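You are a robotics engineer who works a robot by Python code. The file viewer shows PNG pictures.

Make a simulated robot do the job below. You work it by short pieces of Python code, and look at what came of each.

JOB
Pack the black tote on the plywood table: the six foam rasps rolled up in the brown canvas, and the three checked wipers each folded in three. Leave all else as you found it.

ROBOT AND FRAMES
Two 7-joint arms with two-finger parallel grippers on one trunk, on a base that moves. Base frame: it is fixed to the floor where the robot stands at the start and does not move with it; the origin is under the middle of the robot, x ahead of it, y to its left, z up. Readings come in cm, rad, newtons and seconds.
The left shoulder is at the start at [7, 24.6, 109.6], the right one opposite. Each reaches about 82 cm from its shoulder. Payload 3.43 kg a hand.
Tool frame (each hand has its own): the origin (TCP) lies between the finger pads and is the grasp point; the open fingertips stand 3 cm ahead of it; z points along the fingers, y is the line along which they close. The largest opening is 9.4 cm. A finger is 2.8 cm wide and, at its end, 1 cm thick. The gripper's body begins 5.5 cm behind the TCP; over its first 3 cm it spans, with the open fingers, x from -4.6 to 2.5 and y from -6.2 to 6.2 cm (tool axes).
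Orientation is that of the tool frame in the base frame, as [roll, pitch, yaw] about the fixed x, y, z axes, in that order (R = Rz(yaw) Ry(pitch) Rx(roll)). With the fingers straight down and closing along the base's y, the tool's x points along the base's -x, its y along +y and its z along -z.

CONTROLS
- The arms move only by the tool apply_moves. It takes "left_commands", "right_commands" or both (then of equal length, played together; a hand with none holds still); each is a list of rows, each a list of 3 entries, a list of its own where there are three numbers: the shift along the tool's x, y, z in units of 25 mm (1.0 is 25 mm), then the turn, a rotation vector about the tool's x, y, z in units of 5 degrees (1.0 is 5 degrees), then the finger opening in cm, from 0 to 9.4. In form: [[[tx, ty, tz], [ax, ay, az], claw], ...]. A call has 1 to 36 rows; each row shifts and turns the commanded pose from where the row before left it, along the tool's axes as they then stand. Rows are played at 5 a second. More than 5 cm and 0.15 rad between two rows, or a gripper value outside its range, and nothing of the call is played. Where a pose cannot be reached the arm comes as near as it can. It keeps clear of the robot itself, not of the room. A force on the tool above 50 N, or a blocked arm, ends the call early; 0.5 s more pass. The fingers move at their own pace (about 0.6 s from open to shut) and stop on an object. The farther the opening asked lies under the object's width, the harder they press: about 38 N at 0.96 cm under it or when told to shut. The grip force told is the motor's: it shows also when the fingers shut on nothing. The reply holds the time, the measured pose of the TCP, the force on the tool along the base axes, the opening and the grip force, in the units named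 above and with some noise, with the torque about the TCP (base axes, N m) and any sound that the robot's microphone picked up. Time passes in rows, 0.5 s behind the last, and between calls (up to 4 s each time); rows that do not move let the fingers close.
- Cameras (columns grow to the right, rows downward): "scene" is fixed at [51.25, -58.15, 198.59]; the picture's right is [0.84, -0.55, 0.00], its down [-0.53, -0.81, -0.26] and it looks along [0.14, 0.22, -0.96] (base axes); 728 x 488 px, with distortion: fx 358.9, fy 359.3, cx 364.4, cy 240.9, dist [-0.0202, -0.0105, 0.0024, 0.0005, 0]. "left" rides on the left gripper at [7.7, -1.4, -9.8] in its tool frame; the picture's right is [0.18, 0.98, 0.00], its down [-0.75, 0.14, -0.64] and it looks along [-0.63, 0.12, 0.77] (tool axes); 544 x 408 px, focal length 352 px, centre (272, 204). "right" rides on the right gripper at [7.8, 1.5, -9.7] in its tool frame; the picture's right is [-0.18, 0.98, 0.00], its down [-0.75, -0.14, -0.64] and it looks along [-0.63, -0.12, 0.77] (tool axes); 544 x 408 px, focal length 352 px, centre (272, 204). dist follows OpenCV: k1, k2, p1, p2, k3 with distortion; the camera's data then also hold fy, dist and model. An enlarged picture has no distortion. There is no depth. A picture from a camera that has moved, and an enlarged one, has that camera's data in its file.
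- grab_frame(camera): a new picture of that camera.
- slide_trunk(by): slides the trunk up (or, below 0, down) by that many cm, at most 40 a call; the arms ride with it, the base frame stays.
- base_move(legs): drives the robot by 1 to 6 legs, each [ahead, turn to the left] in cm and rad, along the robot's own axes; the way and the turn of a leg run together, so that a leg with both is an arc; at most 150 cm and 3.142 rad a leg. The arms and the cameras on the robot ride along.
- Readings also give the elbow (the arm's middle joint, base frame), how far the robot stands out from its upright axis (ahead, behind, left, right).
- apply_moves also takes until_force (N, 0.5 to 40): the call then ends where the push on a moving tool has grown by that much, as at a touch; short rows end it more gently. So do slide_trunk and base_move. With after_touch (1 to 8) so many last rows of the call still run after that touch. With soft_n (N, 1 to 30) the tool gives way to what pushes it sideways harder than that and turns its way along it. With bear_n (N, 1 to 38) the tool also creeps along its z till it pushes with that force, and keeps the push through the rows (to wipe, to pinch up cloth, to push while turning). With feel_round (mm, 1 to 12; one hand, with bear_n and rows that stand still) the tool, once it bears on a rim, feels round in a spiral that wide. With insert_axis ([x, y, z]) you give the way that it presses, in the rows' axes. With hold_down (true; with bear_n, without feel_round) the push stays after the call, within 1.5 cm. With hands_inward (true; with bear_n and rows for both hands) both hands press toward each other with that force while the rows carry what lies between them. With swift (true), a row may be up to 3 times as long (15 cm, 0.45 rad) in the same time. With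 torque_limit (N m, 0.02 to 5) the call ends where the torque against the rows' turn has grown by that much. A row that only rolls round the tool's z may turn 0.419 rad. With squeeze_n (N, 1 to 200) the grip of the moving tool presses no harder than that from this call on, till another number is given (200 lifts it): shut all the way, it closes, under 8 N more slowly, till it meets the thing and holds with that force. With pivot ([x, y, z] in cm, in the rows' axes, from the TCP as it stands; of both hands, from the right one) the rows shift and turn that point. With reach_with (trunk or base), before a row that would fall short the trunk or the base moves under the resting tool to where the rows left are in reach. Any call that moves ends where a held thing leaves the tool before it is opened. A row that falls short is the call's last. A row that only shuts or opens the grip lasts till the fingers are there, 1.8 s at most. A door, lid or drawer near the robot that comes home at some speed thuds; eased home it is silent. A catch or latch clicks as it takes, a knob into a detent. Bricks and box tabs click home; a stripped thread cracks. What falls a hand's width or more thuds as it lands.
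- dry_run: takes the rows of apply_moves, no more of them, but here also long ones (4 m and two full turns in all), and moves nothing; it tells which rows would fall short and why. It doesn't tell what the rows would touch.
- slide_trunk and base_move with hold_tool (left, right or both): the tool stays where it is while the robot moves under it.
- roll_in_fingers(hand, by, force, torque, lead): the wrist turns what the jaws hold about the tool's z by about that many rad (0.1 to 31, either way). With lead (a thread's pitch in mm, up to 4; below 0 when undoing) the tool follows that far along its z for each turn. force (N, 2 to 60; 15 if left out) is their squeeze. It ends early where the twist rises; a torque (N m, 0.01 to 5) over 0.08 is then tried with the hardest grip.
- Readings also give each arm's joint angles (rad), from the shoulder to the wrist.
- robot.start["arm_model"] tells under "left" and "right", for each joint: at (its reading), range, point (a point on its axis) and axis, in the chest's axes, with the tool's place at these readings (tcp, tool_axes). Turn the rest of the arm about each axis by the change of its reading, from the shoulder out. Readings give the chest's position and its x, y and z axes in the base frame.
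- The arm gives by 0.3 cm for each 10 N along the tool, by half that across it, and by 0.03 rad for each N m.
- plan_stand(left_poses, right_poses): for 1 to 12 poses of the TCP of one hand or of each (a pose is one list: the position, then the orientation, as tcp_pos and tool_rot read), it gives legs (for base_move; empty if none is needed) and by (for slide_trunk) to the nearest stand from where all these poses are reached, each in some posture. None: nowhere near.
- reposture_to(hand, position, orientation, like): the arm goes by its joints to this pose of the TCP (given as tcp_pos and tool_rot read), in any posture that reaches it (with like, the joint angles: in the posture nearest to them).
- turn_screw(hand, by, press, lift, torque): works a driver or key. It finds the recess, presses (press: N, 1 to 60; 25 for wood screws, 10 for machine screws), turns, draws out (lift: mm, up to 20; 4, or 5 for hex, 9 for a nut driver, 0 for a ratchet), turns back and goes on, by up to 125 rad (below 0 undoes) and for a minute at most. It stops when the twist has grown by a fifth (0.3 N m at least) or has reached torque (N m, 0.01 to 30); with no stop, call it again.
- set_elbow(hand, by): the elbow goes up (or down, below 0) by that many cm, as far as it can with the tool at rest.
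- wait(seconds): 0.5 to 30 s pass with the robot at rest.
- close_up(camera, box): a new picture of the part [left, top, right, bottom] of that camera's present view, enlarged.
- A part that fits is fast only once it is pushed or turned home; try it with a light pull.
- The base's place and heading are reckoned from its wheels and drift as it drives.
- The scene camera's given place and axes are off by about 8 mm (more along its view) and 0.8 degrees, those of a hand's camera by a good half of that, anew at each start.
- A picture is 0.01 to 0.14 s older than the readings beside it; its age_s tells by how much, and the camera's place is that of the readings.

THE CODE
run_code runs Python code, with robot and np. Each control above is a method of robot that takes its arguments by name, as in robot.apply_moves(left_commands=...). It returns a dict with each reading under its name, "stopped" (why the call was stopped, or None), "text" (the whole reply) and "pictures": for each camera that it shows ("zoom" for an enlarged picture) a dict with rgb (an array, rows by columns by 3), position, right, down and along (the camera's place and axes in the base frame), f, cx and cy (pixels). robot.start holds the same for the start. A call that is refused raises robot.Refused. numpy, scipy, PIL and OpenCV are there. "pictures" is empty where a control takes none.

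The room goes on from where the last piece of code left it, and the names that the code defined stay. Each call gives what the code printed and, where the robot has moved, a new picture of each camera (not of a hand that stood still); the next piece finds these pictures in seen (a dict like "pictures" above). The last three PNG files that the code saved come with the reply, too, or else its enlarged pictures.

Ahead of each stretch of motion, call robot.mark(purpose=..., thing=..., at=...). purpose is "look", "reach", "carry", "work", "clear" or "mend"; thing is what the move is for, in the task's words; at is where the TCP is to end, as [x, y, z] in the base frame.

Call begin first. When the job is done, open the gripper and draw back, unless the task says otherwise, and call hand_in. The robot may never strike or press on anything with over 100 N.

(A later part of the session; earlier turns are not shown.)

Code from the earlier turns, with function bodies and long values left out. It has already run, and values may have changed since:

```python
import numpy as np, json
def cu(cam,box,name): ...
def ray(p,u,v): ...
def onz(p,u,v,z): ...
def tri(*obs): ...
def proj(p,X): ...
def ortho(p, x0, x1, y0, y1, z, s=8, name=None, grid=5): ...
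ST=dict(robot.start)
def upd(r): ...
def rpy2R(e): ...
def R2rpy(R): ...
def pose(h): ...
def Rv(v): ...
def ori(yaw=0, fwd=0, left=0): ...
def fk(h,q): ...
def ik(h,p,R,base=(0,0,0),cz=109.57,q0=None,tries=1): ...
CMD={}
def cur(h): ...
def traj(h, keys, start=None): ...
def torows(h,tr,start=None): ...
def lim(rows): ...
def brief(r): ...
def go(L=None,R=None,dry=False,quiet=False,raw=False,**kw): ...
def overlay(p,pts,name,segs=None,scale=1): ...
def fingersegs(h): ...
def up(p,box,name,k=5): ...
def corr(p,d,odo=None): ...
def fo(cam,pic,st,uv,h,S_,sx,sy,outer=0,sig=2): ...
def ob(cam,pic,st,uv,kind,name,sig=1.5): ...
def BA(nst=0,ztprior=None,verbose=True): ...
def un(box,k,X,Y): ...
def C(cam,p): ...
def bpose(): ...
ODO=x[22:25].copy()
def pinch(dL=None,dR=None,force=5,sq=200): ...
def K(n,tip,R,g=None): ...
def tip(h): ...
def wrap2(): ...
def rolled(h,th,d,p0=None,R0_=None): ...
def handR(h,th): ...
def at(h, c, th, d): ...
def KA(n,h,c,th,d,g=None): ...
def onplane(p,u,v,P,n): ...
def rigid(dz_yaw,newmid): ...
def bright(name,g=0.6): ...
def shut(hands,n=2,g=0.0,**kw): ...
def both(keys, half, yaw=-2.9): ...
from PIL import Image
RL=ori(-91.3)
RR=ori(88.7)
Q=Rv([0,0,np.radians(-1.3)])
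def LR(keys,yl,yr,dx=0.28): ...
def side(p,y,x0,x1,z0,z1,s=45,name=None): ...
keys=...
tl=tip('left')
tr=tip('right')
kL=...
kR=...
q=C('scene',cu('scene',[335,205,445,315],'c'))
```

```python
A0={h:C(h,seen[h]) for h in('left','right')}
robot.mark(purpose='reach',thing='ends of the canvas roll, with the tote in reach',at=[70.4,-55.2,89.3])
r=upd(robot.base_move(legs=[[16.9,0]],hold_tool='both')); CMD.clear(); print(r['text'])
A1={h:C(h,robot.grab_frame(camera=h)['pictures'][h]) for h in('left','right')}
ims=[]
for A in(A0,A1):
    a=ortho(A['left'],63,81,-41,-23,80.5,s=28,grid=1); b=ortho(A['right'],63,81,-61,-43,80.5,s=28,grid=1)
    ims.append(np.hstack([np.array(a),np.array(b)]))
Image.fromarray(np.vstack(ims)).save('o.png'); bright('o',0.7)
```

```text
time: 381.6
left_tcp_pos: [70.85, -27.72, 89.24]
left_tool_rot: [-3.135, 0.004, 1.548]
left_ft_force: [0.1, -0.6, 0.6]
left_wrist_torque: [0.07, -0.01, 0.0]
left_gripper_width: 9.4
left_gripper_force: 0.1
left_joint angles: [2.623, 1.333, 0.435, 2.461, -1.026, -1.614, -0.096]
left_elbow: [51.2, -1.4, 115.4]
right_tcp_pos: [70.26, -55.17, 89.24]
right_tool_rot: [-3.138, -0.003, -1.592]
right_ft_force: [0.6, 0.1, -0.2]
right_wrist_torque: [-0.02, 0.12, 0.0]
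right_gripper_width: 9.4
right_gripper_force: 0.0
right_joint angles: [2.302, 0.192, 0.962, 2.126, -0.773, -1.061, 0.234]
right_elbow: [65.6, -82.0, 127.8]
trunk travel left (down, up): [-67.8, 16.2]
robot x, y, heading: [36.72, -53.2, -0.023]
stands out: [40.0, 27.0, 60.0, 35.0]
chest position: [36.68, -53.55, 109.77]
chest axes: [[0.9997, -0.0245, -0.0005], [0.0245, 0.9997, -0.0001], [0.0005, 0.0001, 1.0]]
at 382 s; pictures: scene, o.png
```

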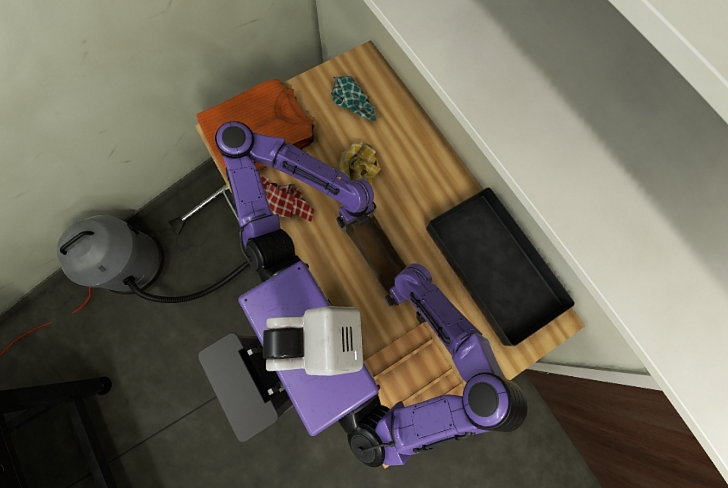

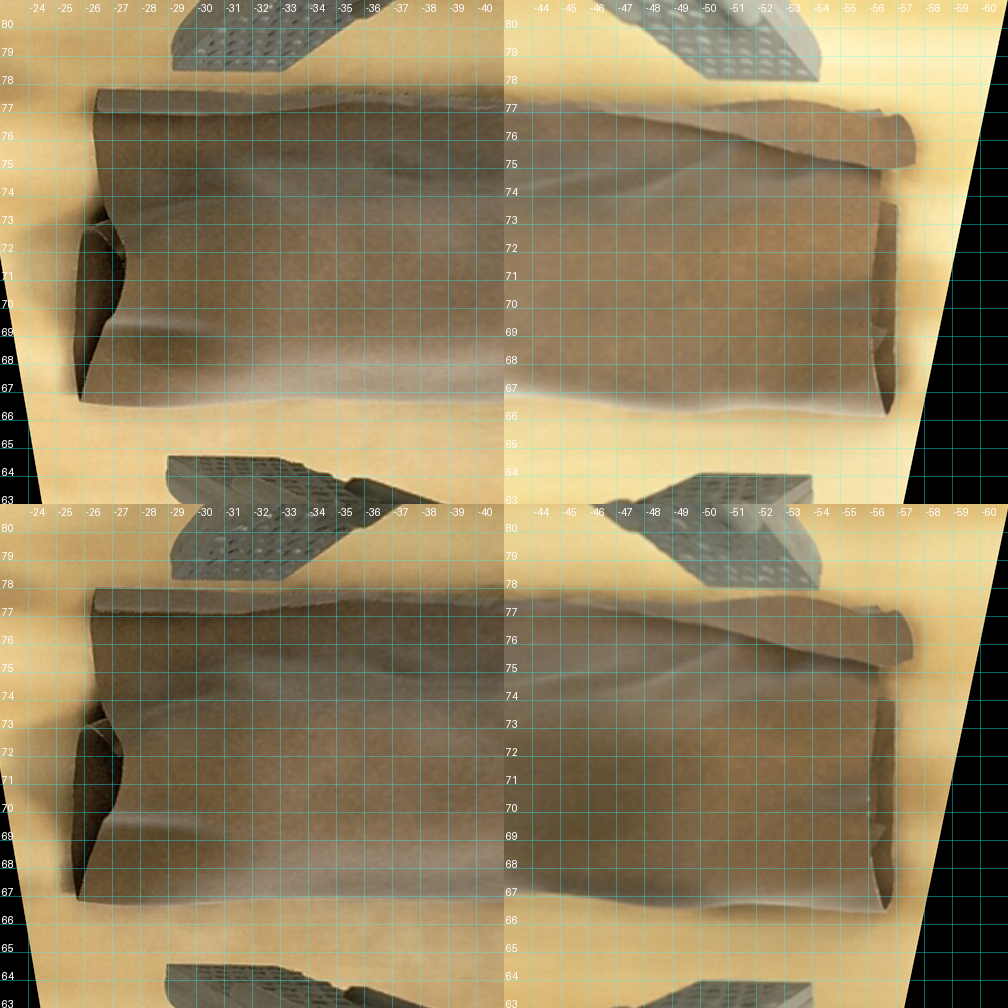

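```python
ODO[0]-=0.2; ODO[1]-=0.1
pl=np.array([71.15,-27.75,80.45]); pr=np.array([70.85,-54.95,80.45])
kL=[K(3,pl+[0,0,1.5],RL,9.4),K(2,pl,RL,9.4)]; kR=[K(3,pr+[0,0,1.5],RR,9.4),K(2,pr,RR,9.4)]
go(L=kL,R=kR,dry=True)
r=go(L=kL,R=kR,quiet=True)
print(tip('left'),tip('right'),ST['left_ft_force'],ST['right_ft_force'],r['stopped'])
r=upd(robot.apply_moves(left_commands=[[[0,0,0],[0,0,0],9.4]]*4,right_commands=[[[0,0,0],[0,0,0],9.4]]*4,bear_n=4)); CMD.clear()
print(tip('left'),tip('right'),ST['left_ft_force'],ST['right_ft_force'],r['stopped'])
```

```text
{'left_commands': array([1.7, 0. ]), 'right_commands': array([1.72, 0.  ])} 5 every row is in reach
[ 71.08 -27.7   80.49] [ 70.81 -54.92  80.47] [-0.1, -0.7, 1.1] [0.5, 0.6, 0.3] None
[ 71.09 -27.67  80.25] [ 70.85 -54.92  80.21] [-0.3, -0.9, 0.8] [0.1, 0.4, 3.7] None
at 384 s; pictures: scene, right, left
```

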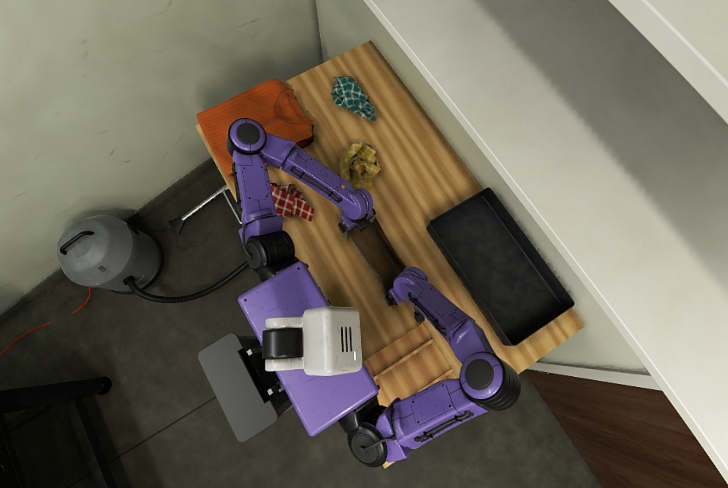

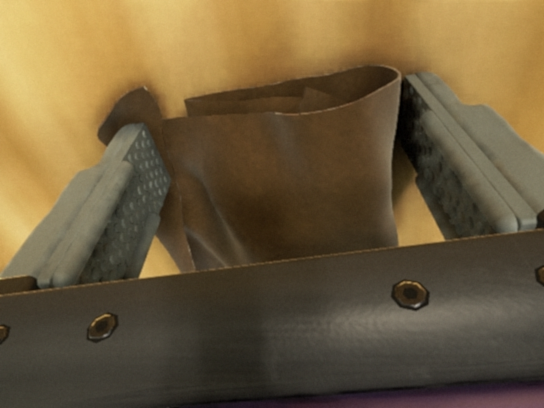

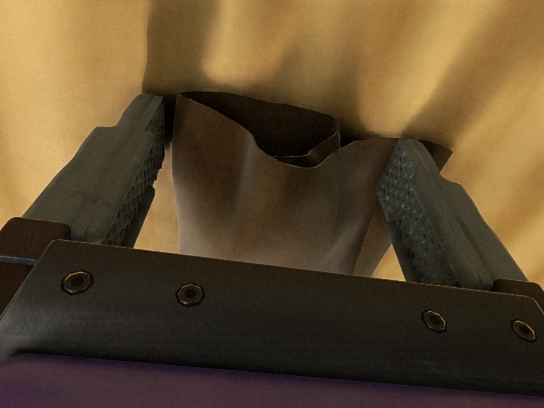

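```python
tl=tip('left'); tr=tip('right')
tl[2]=80.04; tr[2]=80.15
r=go(L=[K(1,tl,RL,9.4),K(7,tl,RL,1.8)],R=[K(1,tr,RR,9.4),K(7,tr,RR,1.8)],squeeze_n=200)
cu('right',[130,20,410,230],'a'); bright('a',0.7)
cu('left',[140,30,420,240],'b'); bright('b',0.6)
cu('scene',[335,205,445,315],'c'); bright('c',0.7)
```

```text
t 387.2 stopped: None
  left [71.14, -27.8, 83.17] [-3.142, -0.002, 1.55] F [-0.1, -0.4, 3.9] w 1.78 0.2 q [2.402, 1.234, 0.419, 2.414, -1.279, -1.367, -0.129]
  right [70.86, -54.96, 83.22] [3.142, 0.0, -1.595] F [1.8, 0.3, 5.1] w 1.62 1.9 q [2.178, 0.099, 0.867, 2.07, -0.944, -0.927, 0.26]
  ["left joints allow a turn about the tool's z of: [2.793, -5.236]", "right joints allow a turn about the tool's z of: [2.094, -3.665]"]
at 387 s; pictures: scene, right, left, a.png, b.png, c.png
```

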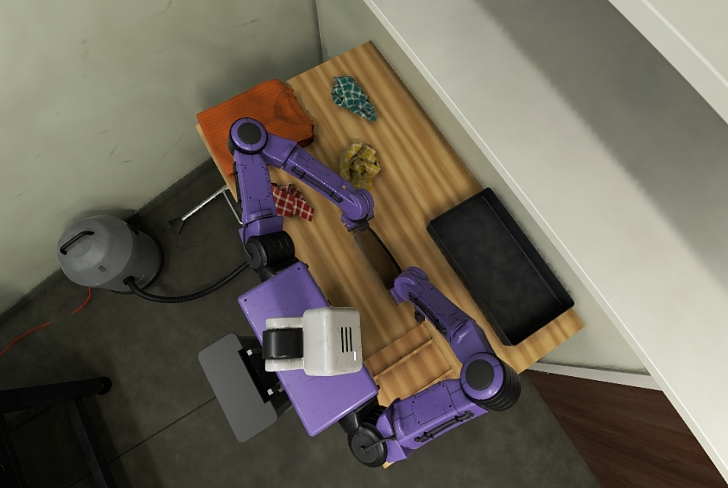

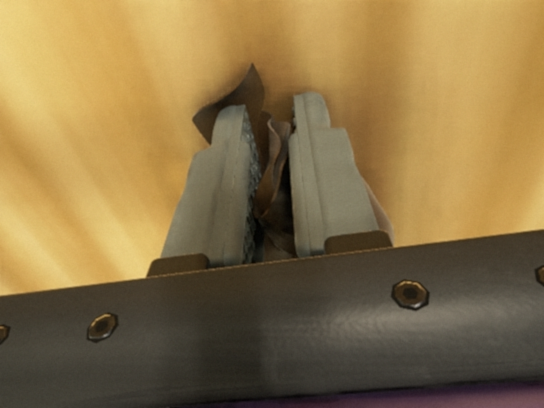

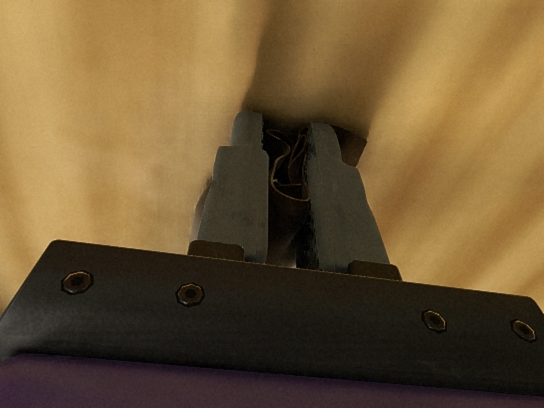

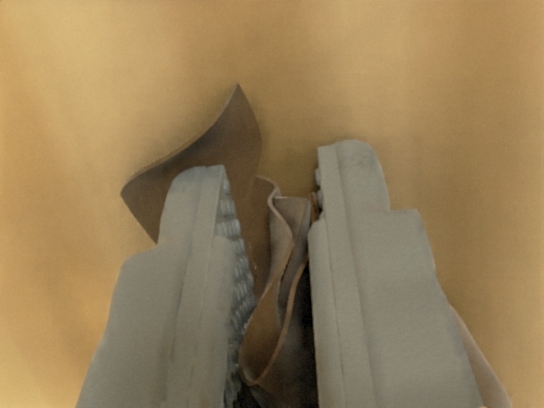

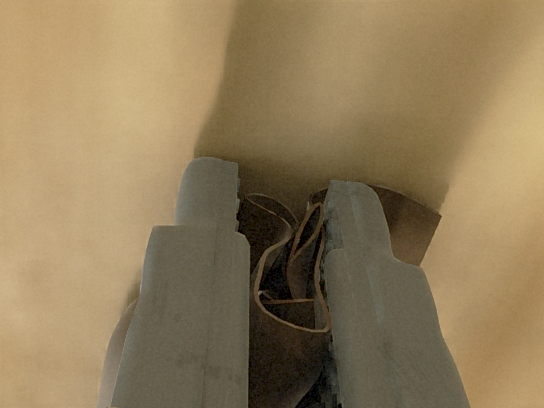

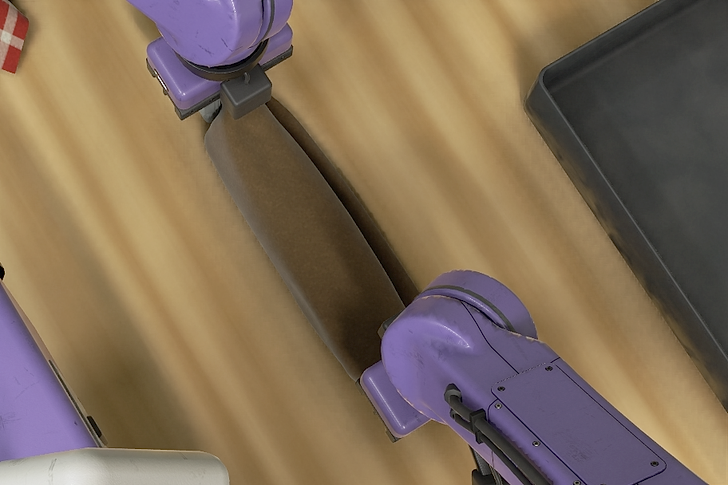

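```python
shut(['left','right'],n=2)
cu('right',[130,20,410,230],'a'); bright('a',0.7)
cu('left',[140,30,420,240],'b'); bright('b',0.6)
cu('scene',[335,205,445,315],'c'); bright('c',0.7)
```

```text
[('left', 0.89, 5.1, [0.2, -2.1, 3.7]), ('right', 0.78, 8.7, [2.0, 0.9, 5.6])] None
at 393 s; pictures: scene, right, left, a.png, b.png, c.png
```

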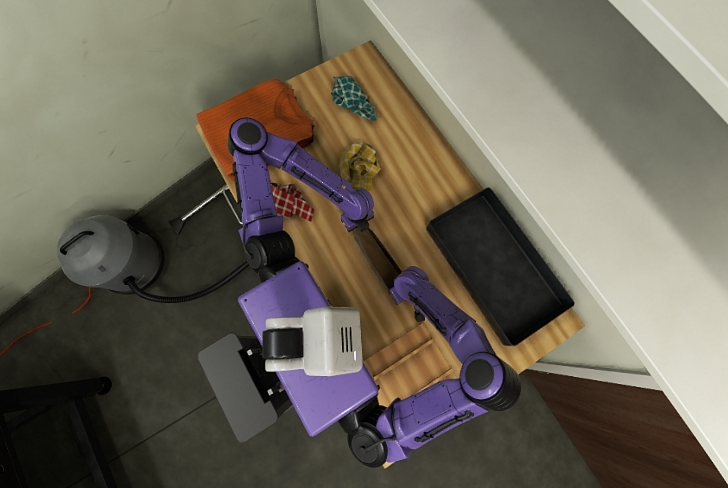

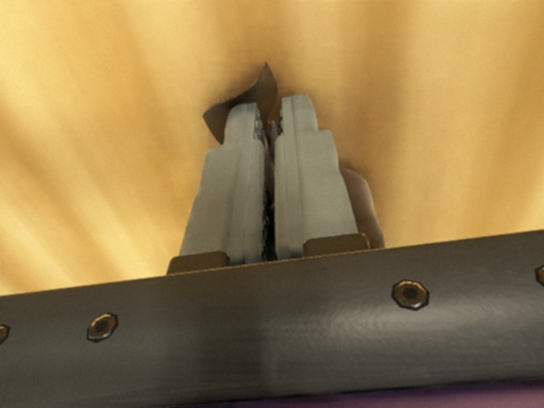

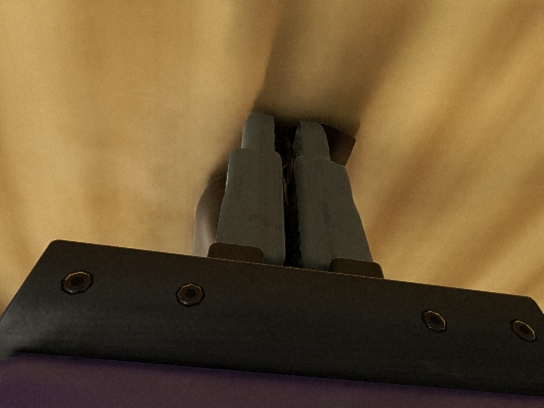

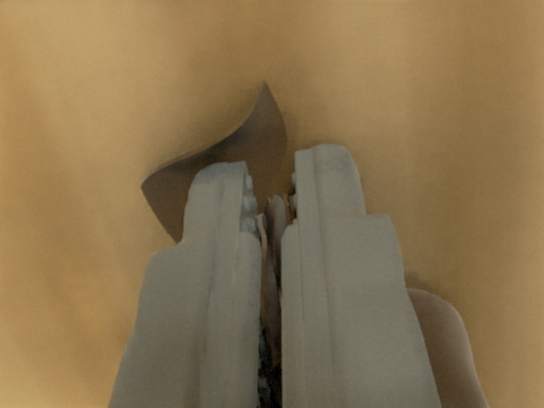

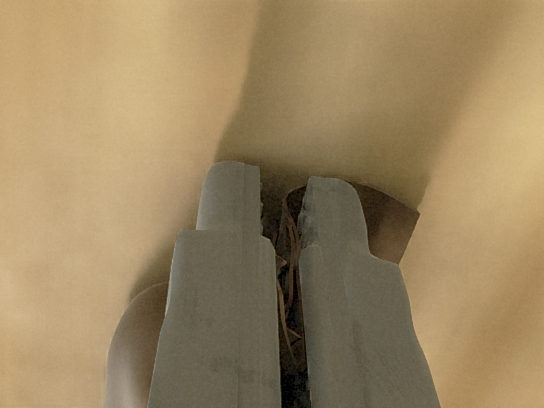

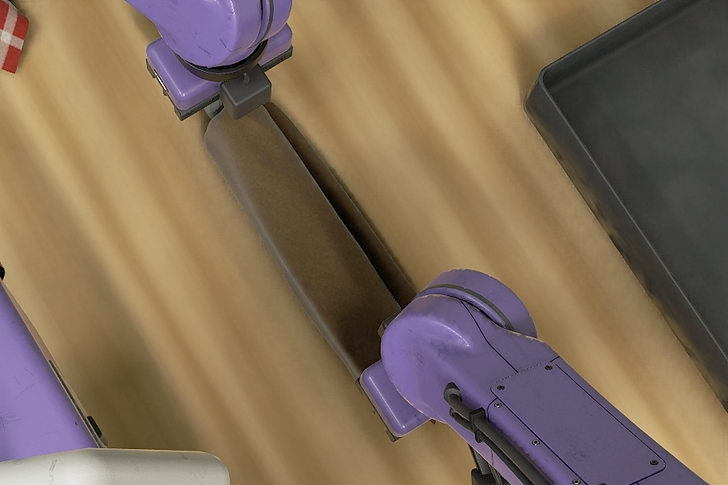

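```python
shut(['left','right'],n=2,squeeze_n=36)
```

```text
[('left', 0.89, 4.7, [0.3, -2.0, 3.7]), ('right', 0.78, 9.2, [1.8, 0.9, 5.7])] None
at 393 s; pictures: scene
```

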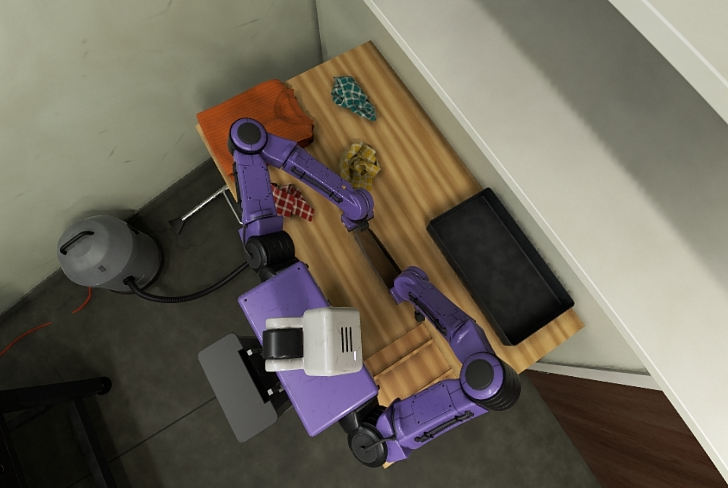

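```python
r=shut(['left','right'],n=3,squeeze_n=30); print(r['text'])
```

```text
[('left', 0.74, 30.9, [0.5, -2.4, 3.8]), ('right', 0.7, 27.6, [1.2, 1.6, 5.5])] None
time: 394.3
left_tcp_pos: [71.09, -27.81, 83.17]
left_tool_rot: [-3.142, 0.0, 1.55]
left_ft_force: [0.5, -2.4, 3.8]
left_mean force: [0.2, -2.49, 3.69]
left_wrist_torque: [0.06, -0.13, 0.02]
left_gripper_width: 0.74
left_gripper_force: 30.9
left_joint angles: [2.405, 1.239, 0.414, 2.417, -1.281, -1.367, -0.129]
left_elbow: [54.0, -2.4, 115.9]
right_tcp_pos: [70.89, -54.93, 83.25]
right_tool_rot: [3.14, 0.002, -1.597]
right_ft_force: [1.2, 1.6, 5.5]
right_mean force: [1.47, 1.6, 5.34]
right_wrist_torque: [0.09, -0.03, -0.01]
right_gripper_width: 0.7
right_gripper_force: 27.6
right_joint angles: [2.178, 0.101, 0.867, 2.068, -0.941, -0.925, 0.258]
right_elbow: [67.9, -79.6, 124.8]
left joints allow a turn about the tool's z of: [2.793, -5.236]
right joints allow a turn about the tool's z of: [2.094, -3.665]
trunk travel left (down, up): [-67.8, 16.2]
robot x, y, heading: [36.71, -53.2, -0.023]
stands out: [40.0, 27.0, 59.0, 33.0]
chest position: [36.6, -53.55, 109.84]
chest axes: [[0.9997, -0.0245, 0.0002], [0.0245, 0.9997, -0.0001], [-0.0002, 0.0001, 1.0]]
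at 394 s; pictures: scene
```

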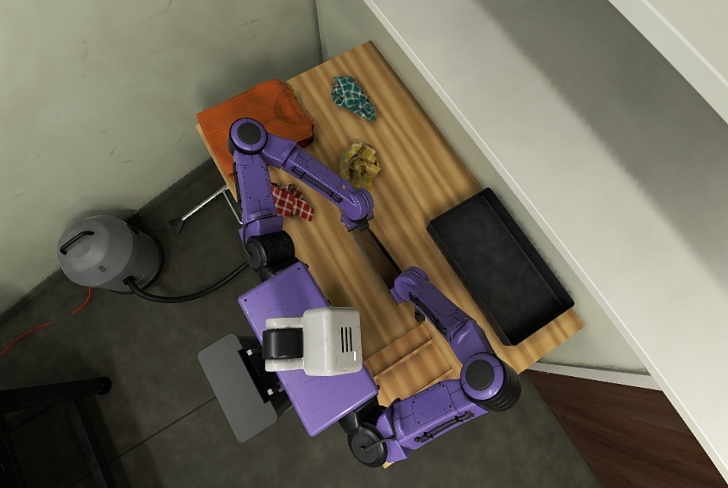

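```python
robot.mark(purpose='carry',thing='canvas roll with the six rasps',at=[107,-75.5,83.6])
tl=tip('left'); tr=tip('right')
r=go(L=[K(6,tl+[0,-0.25,2.6],RL,0)],R=[K(6,tr+[0,0.25,2.6],RR,0)])
cu('right',[130,20,410,230],'a'); bright('a',0.7)
cu('left',[140,30,420,240],'b'); bright('b',0.6)
cu('scene',[335,205,445,315],'c'); bright('c',0.7)
```

```text
t 396.1 stopped: None
  left [71.14, -28.12, 85.77] [-3.14, -0.004, 1.55] F [-0.5, 0.4, -1.9] w 0.73 31.4 q [2.499, 1.243, 0.417, 2.438, -1.175, -1.44, -0.115]
  right [70.92, -54.72, 85.75] [3.135, -0.004, -1.597] F [0.0, -0.5, -3.4] w 0.7 27.6 q [2.227, 0.127, 0.908, 2.077, -0.852, -0.986, 0.234]
  ["left joints allow a turn about the tool's z of: [2.967, -5.236]", "right joints allow a turn about the tool's z of: [2.269, -3.665]"]
at 397 s; pictures: scene, right, left, a.png, b.png, c.png
```

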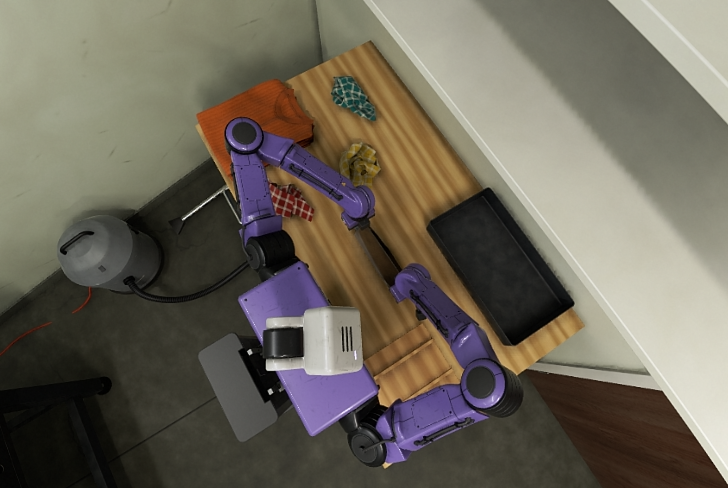

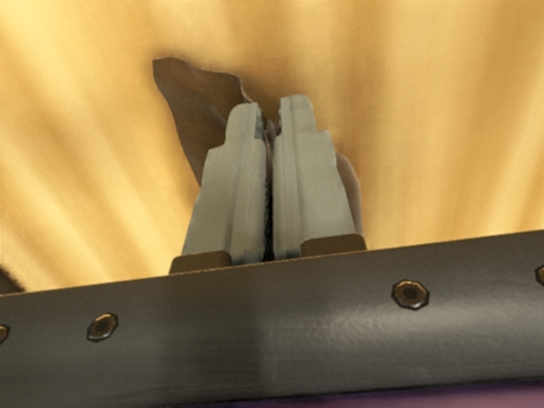

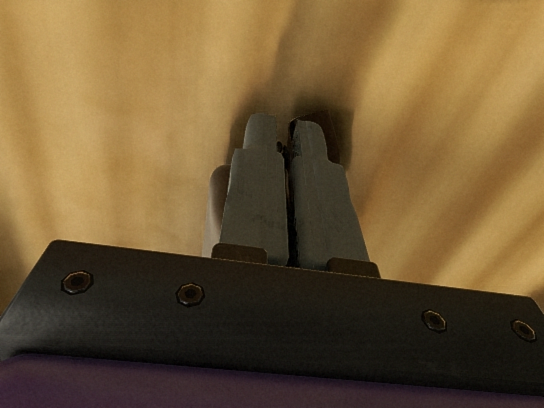

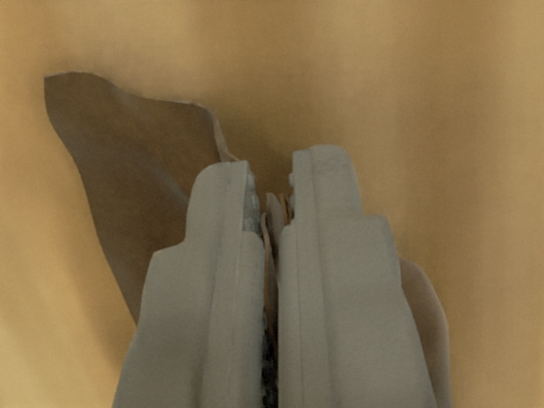

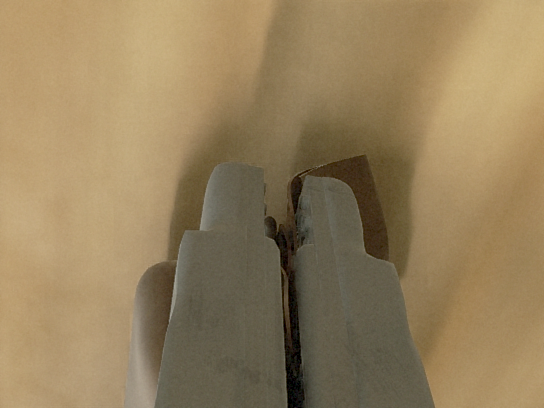

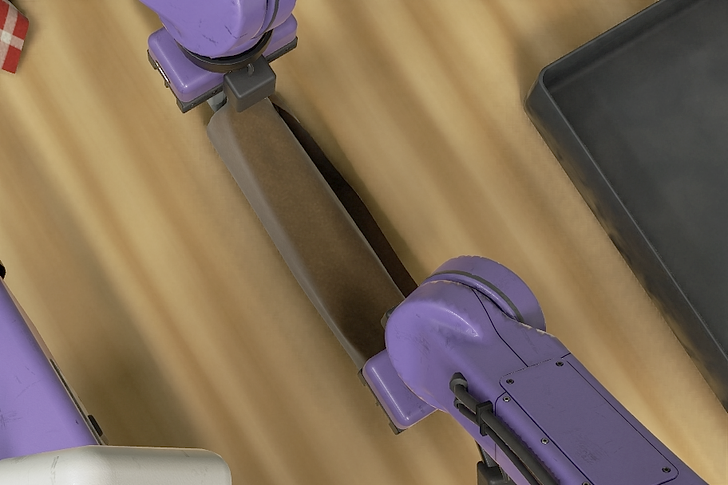

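```python
r=upd(robot.base_move(legs=[[6.5,0]])); CMD.clear(); brief(r); print(ST['robot x, y, heading'] if 'robot x, y, heading' in ST else r['text'])
tl=tip('left'); tr=tip('right'); print(tl,tr,np.linalg.norm(tl-tr))
cu('scene',[335,185,465,315],'c'); bright('c',0.7)
```

```text
t 398.2 stopped: None
  left [77.97, -28.3, 85.67] [-3.138, -0.002, 1.55] F [-0.2, 0.1, -1.3] w 0.73 31.3 q [2.499, 1.243, 0.419, 2.438, -1.176, -1.438, -0.117]
  right [77.74, -54.89, 85.64] [3.133, -0.004, -1.597] F [0.3, -0.7, -2.9] w 0.7 27.8 q [2.227, 0.127, 0.906, 2.075, -0.852, -0.986, 0.234]
[43.96, -53.74, -0.025]
[ 77.96 -28.29  82.67] [ 77.71 -54.9   82.64] 26.608691517959922
at 398 s; pictures: scene, right, left, c.png
```

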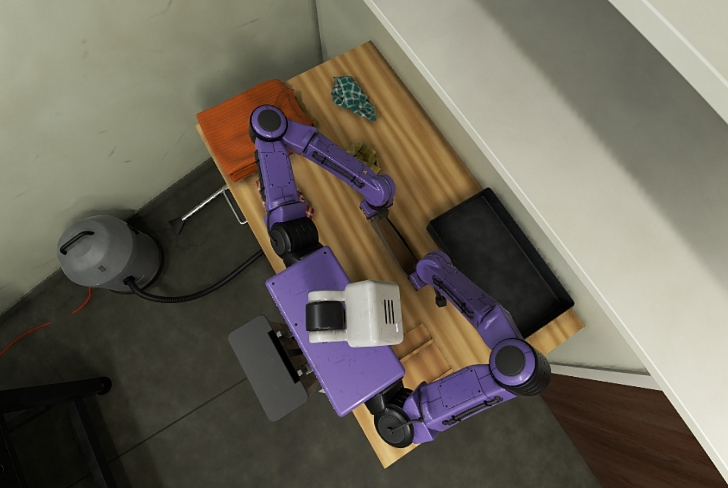

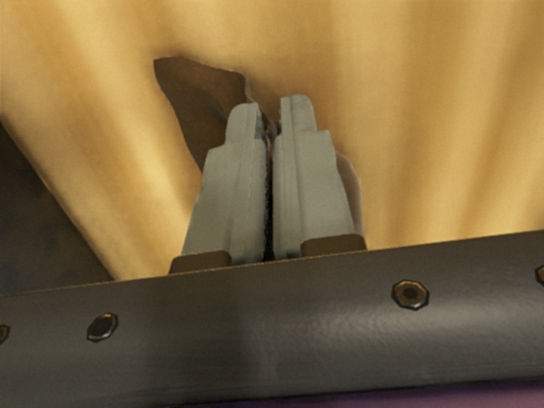

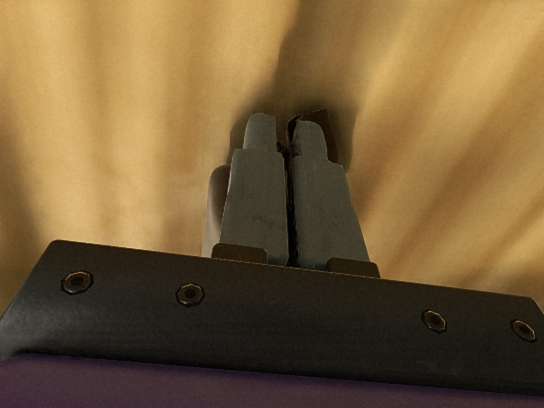

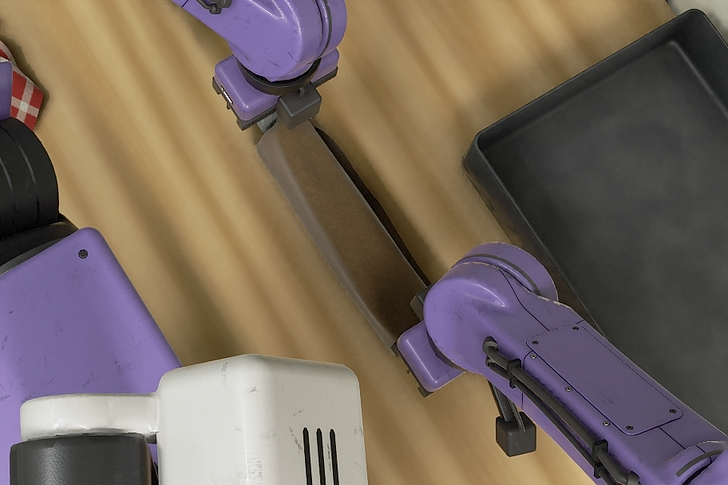

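```python
PL,PR=pose('left'),pose('right'); M0=(tl+tr)/2
def rigid(keys):
    kL=[];kR=[]
    for n,m,yaw in keys:
        Qz=Rv([0,0,np.radians(yaw)]); m=np.array(m,float)
        kL.append((n,m+Qz@(PL[0]-M0),Qz@PL[1],None)); kR.append((n,m+Qz@(PR[0]-M0),Qz@PR[1],None))
    return kL,kR
keys=[(5,(78.6,-43,88.5),0),(4,(83,-50,93),-0.8),(5,(92,-59,93.5),-2),(4,(99.3,-62,90.5),-2.4),(4,(102,-62.3,85.3),-2.4)]
kL,kR=rigid(keys+[(3,(105.5,-62.4,82.3),-2.4),(3,(108,-62.5,80.6),-2.4)])
go(L=kL,R=kR,dry=True)
```

```text
{'left_commands': array([2.82, 0.  ]), 'right_commands': array([2.76, 0.  ])} 28 every row is in reach
at 398 s; pictures: scene
```

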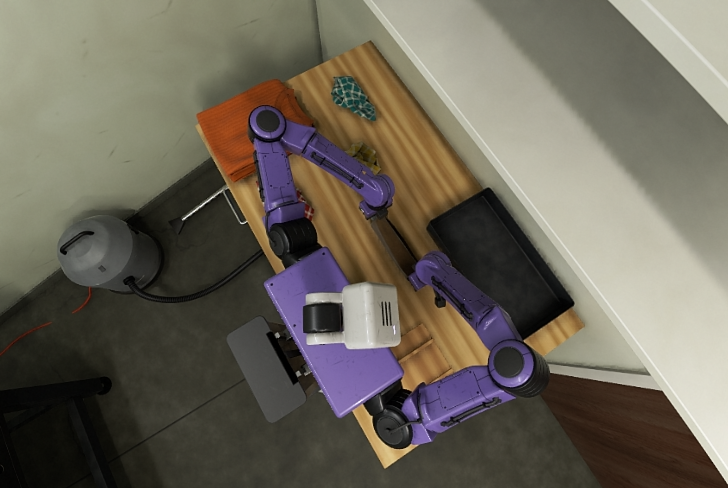

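```python
kL,kR=rigid(keys)
r=go(L=kL,R=kR)
q=C('scene',cu('scene',[420,175,580,350],'c')); bright('c',0.6)
ortho(q,86,118,-90,-38,88,s=18,name='o',grid=2); bright('o',0.6)
```

```text
t 403.5 stopped: None
  left [102.47, -49.05, 88.45] [3.14, -0.005, 1.51] F [-0.4, -0.3, -1.0] w 0.73 31.4 q [1.911, 0.164, 0.93, 1.176, -0.595, -1.435, -0.401]
  right [101.19, -75.63, 88.38] [3.136, -0.007, -1.637] F [0.1, -0.2, -2.4] w 0.7 27.3 q [2.004, 0.513, 0.833, 1.395, -0.677, -1.398, -0.492]
  ["left joints allow a turn about the tool's z of: [2.793, -4.014]", "right joints allow a turn about the tool's z of: [4.363, -2.793]"]
at 403 s; pictures: scene, right, left, c.png, o.png
```

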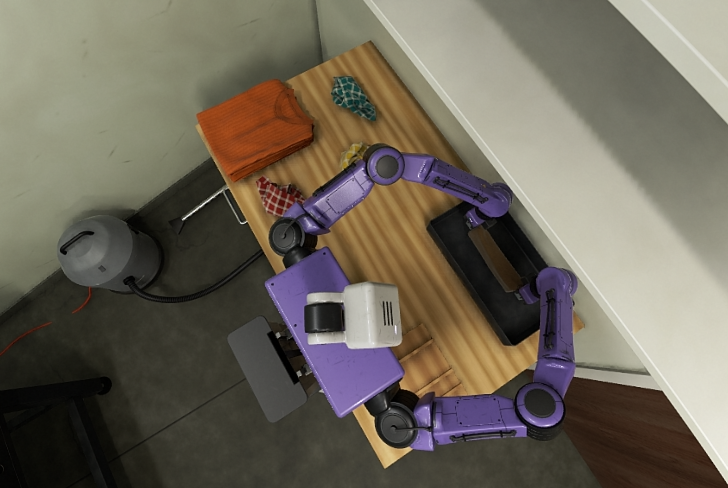

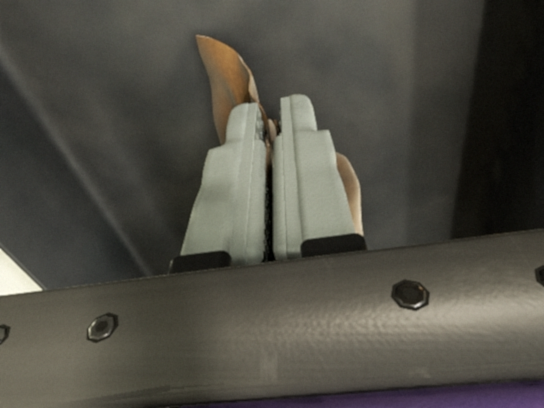

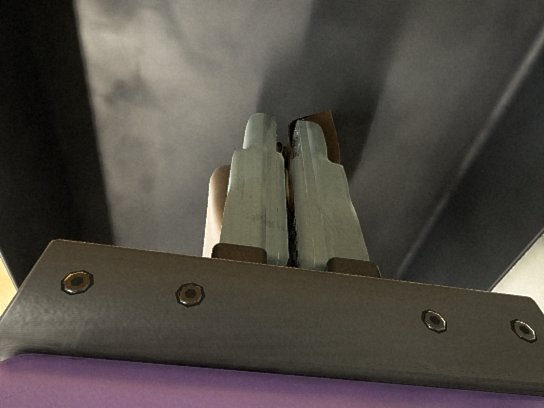

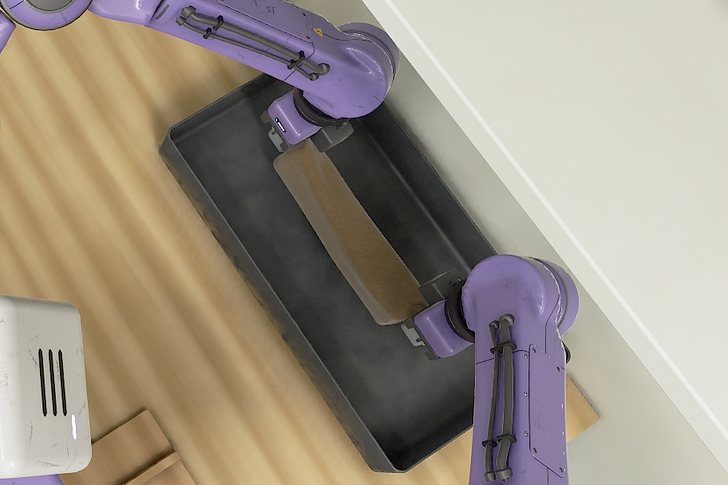

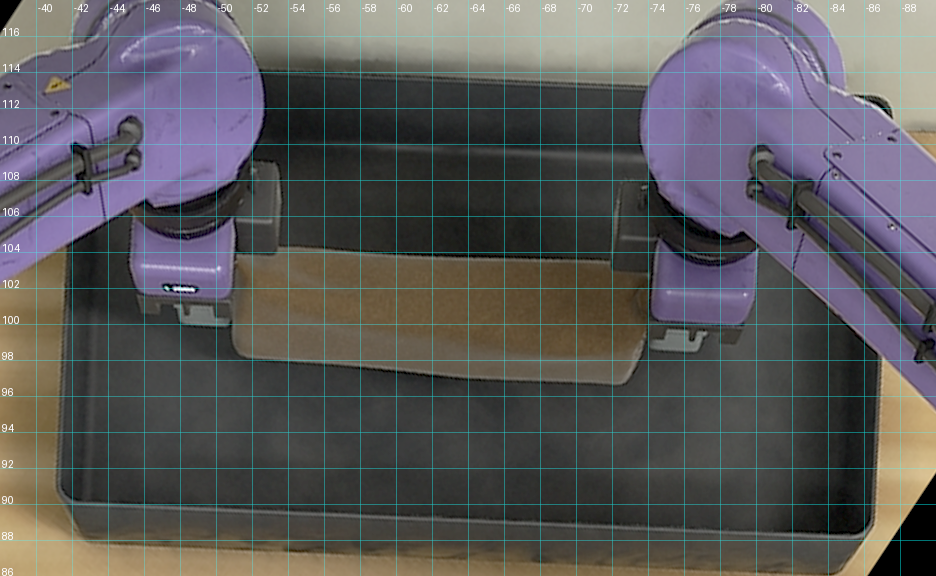

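```python
qL=C('left',seen['left']); qR=C('right',seen['right'])
for uv in[(400,278),(470,160),(535,60)]: print('L',onz(qL,*uv,80.3))
for uv in[(0,52),(70,160),(148,272)]: print('R',onz(qR,*uv,80.3))
a=ortho(qL,88,118,-70,-40,80.3,s=16,grid=2); b=ortho(qR,88,118,-88,-58,80.3,s=16,grid=2)
Image.fromarray(np.hstack([np.array(a),np.array(b)])).save('o.png'); bright('o',0.6)
ortho(q,86,118,-90,-38,80.3,s=18,name='o2',grid=2); bright('o2',0.6)
```

```text
L [114.29 -62.75  80.3 ]
L [114.46 -51.39  80.3 ]
L [114.83 -45.44  80.3 ]
R [113.31 -80.33  80.3 ]
R [113.72 -74.29  80.3 ]
R [114.02 -64.07  80.3 ]
at 403 s; pictures: o.png, o2.png
```

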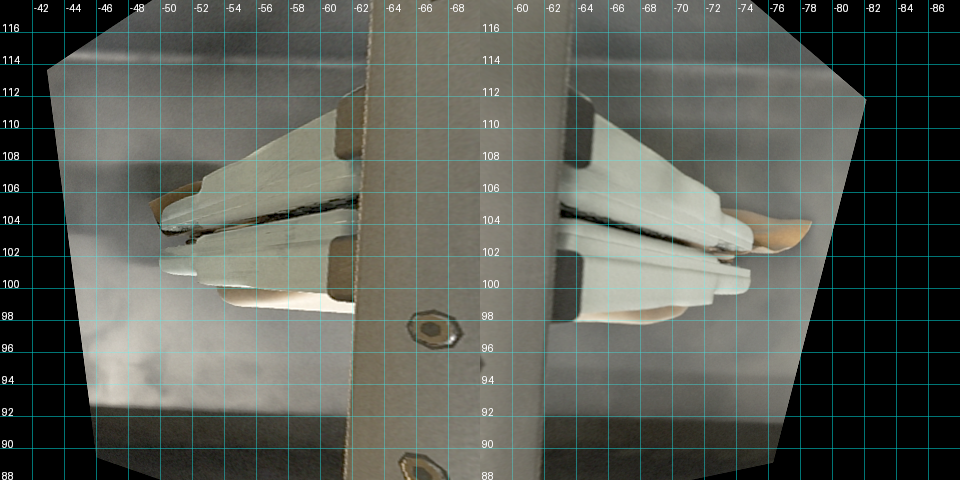

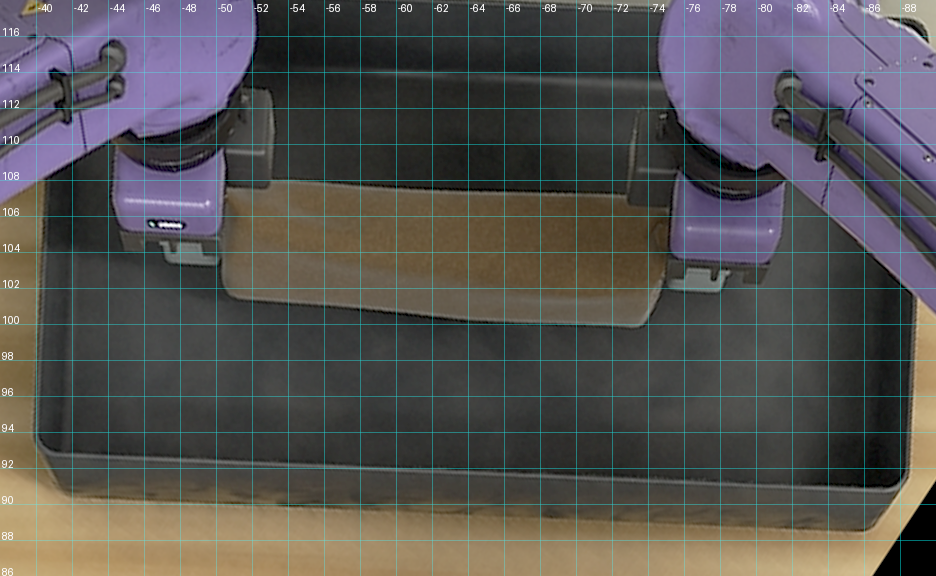

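```python
ODO[0]-=0.35
keys=[(2,(102.3,-62.2,83.2),-2.4),(4,(105.6,-62.2,82.3),-2.4),(3,(107.8,-62.2,81.7),-2.4)]
kL,kR=rigid(keys)
r=go(L=kL,R=kR)
q=C('scene',cu('scene',[450,195,560,315],'c')); bright('c',0.6)
print(tip('left'),tip('right'))
```

```text
t 405.9 stopped: None
  left [108.26, -48.94, 84.87] [-3.142, -0.004, 1.51] F [-0.5, -0.3, -0.8] w 0.73 31.3 q [1.688, -0.021, 0.935, 0.667, -0.531, -1.541, -0.592]
  right [106.97, -75.51, 84.84] [3.136, -0.005, -1.637] F [-0.7, -0.4, -1.1] w 0.7 27.2 q [1.803, 0.337, 0.866, 0.988, -0.6, -1.435, -0.654]
  ["left joints allow a turn about the tool's z of: [2.443, -3.84]", "right joints allow a turn about the tool's z of: [4.189, -2.443]"]
[108.26 -48.93  81.87] [106.95 -75.52  81.84]
at 406 s; pictures: scene, right, left, c.png
```

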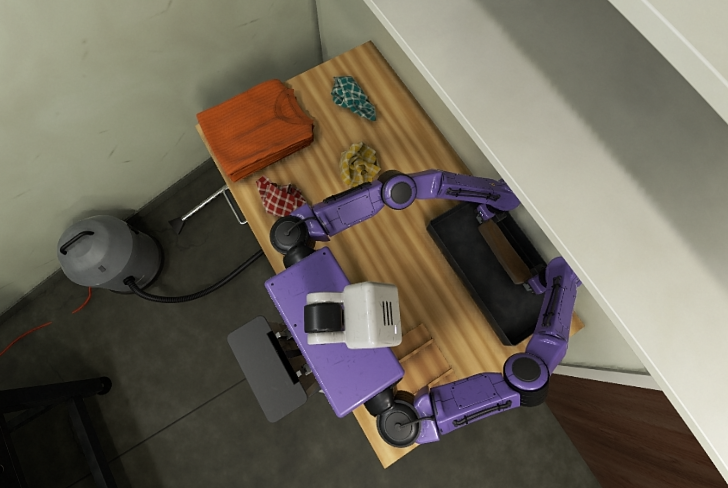

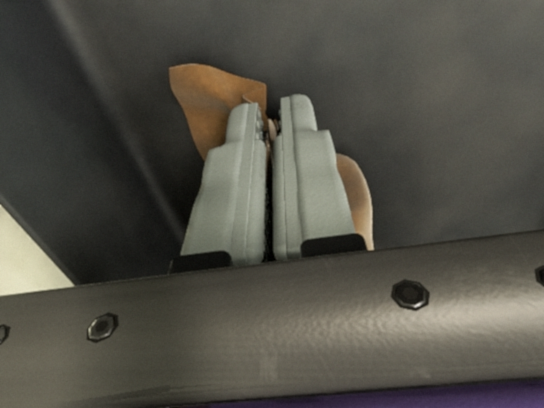

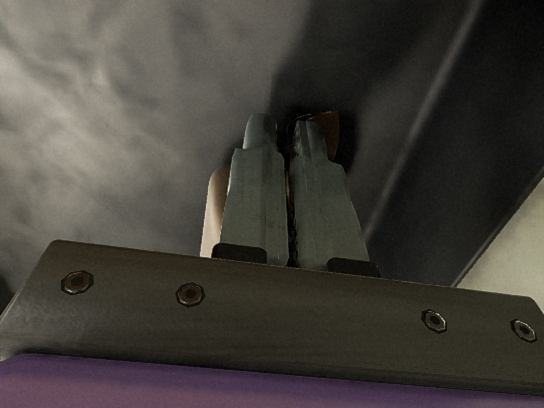

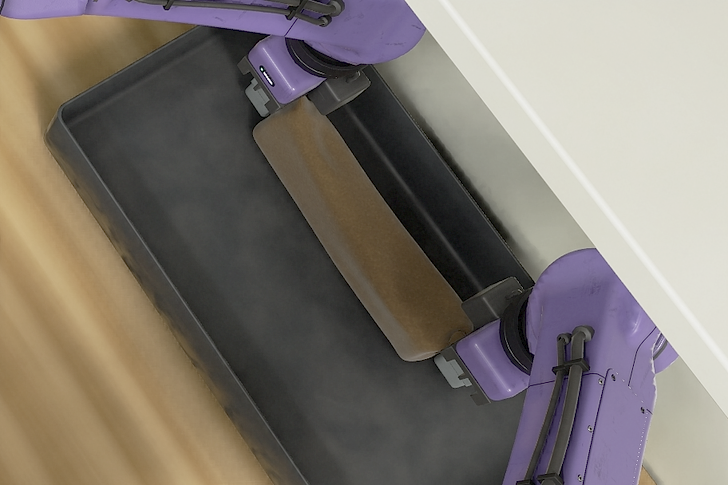

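```python
kL,kR=rigid([(3,(108.3,-62.2,80.65),-2.4)])
r=go(L=kL,R=kR,until_force=6,quiet=True)
print(tip('left'),tip('right'),ST['left_ft_force'],ST['right_ft_force'],r['stopped'])
robot.mark(purpose='clear',thing='canvas roll with the six rasps',at=[106,-77,93])
tl=tip('left'); tr=tip('right')
r=go(L=[K(5,tl,pose('left')[1],3.2)],R=[K(5,tr,pose('right')[1],3.2)],squeeze_n=200)
q=C('scene',cu('scene',[450,195,560,315],'c')); bright('c',0.6)
```

```text
[108.74 -48.95  81.  ] [107.41 -75.54  80.97] [-0.6, 0.7, 0.9] [-0.9, -1.4, 2.2] None
t 409.0 stopped: None
  left [108.54, -48.98, 84.16] [3.14, -0.004, 1.508] F [-0.4, -0.6, -0.1] w 3.23 0.1 q [1.662, -0.042, 0.93, 0.618, -0.527, -1.541, -0.613]
  right [107.3, -75.56, 84.07] [3.136, -0.005, -1.635] F [0.2, 0.1, -0.1] w 3.19 0.1 q [1.78, 0.323, 0.862, 0.955, -0.597, -1.426, -0.672]
  ["left joints allow a turn about the tool's z of: [2.443, -3.84]", "right joints allow a turn about the tool's z of: [4.189, -2.443]"]
at 409 s; pictures: scene, right, left, c.png
```

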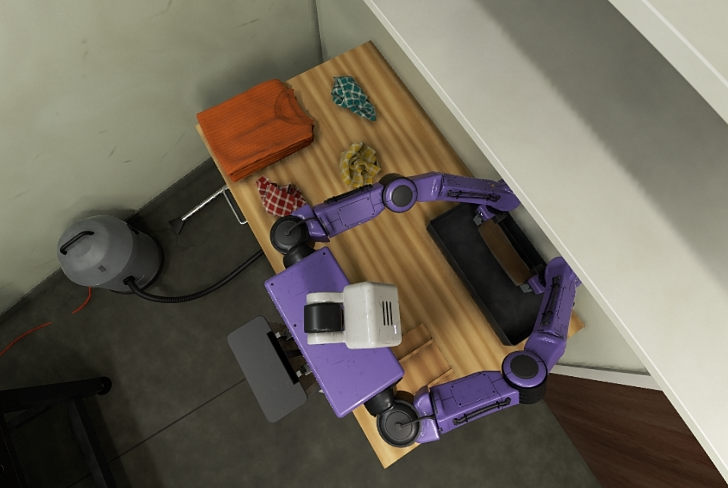

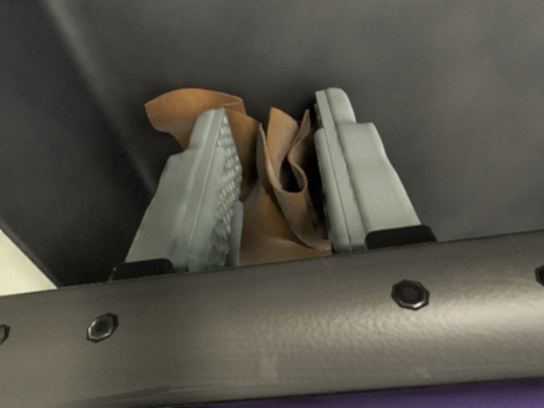

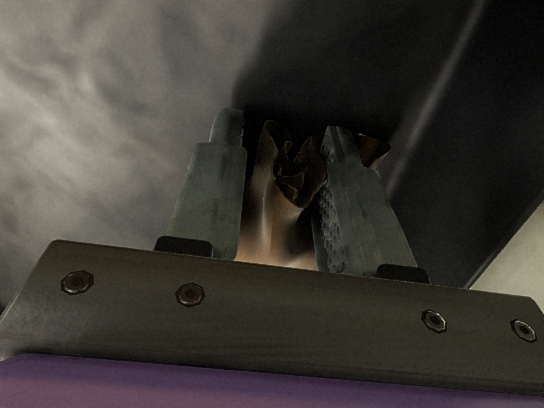

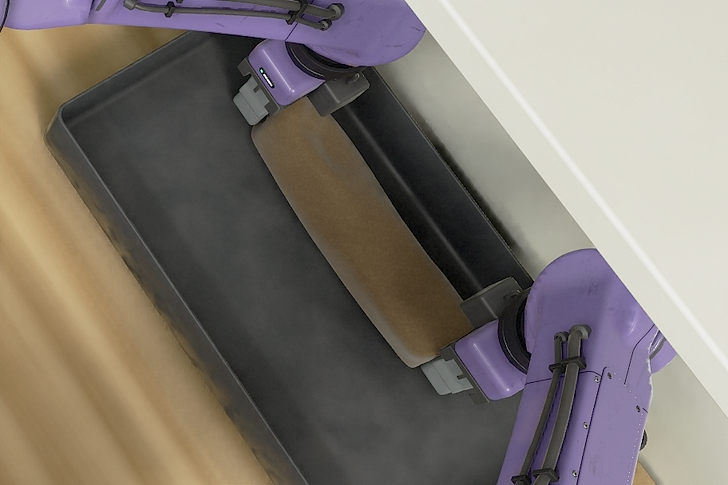

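```python
RL2=pose('left')[1]; RR2=pose('right')[1]
kL=[K(3,tl+[-0.1,1.0,4.5],RL2,3.2),K(3,tl+[-2.5,2.5,11],RL2,3.0),K(4,(96,-38,95),RL2,2.6)]
kR=[K(3,tr+[-0.1,-1.0,4.5],RR2,3.2),K(3,tr+[-2.5,-1.5,11],RR2,3.0),K(4,(95,-74,95),RR2,2.6)]
r=go(L=kL,R=kR)
q=C('scene',cu('scene',[450,185,570,325],'c')); bright('c',0.6)
ortho(q,96,118,-84,-40,82.5,s=22,name='o',grid=2); bright('o',0.6)
```

```text
t 411.7 stopped: None
  left [95.73, -38.07, 98.16] [3.135, -0.002, 1.51] F [-0.4, -0.9, 0.6] w 2.63 0.2 q [2.278, 0.586, 0.873, 1.682, -0.564, -1.536, -0.347]
  right [94.83, -74.04, 98.1] [3.142, -0.003, -1.637] F [0.7, 0.2, -0.1] w 2.59 0.1 q [2.321, 0.609, 0.806, 1.691, -0.545, -1.52, -0.328]
  ["left joints allow a turn about the tool's z of: [3.491, -4.189]", "right joints allow a turn about the tool's z of: [4.189, -3.491]"]
at 412 s; pictures: scene, right, left, c.png, o.png
```

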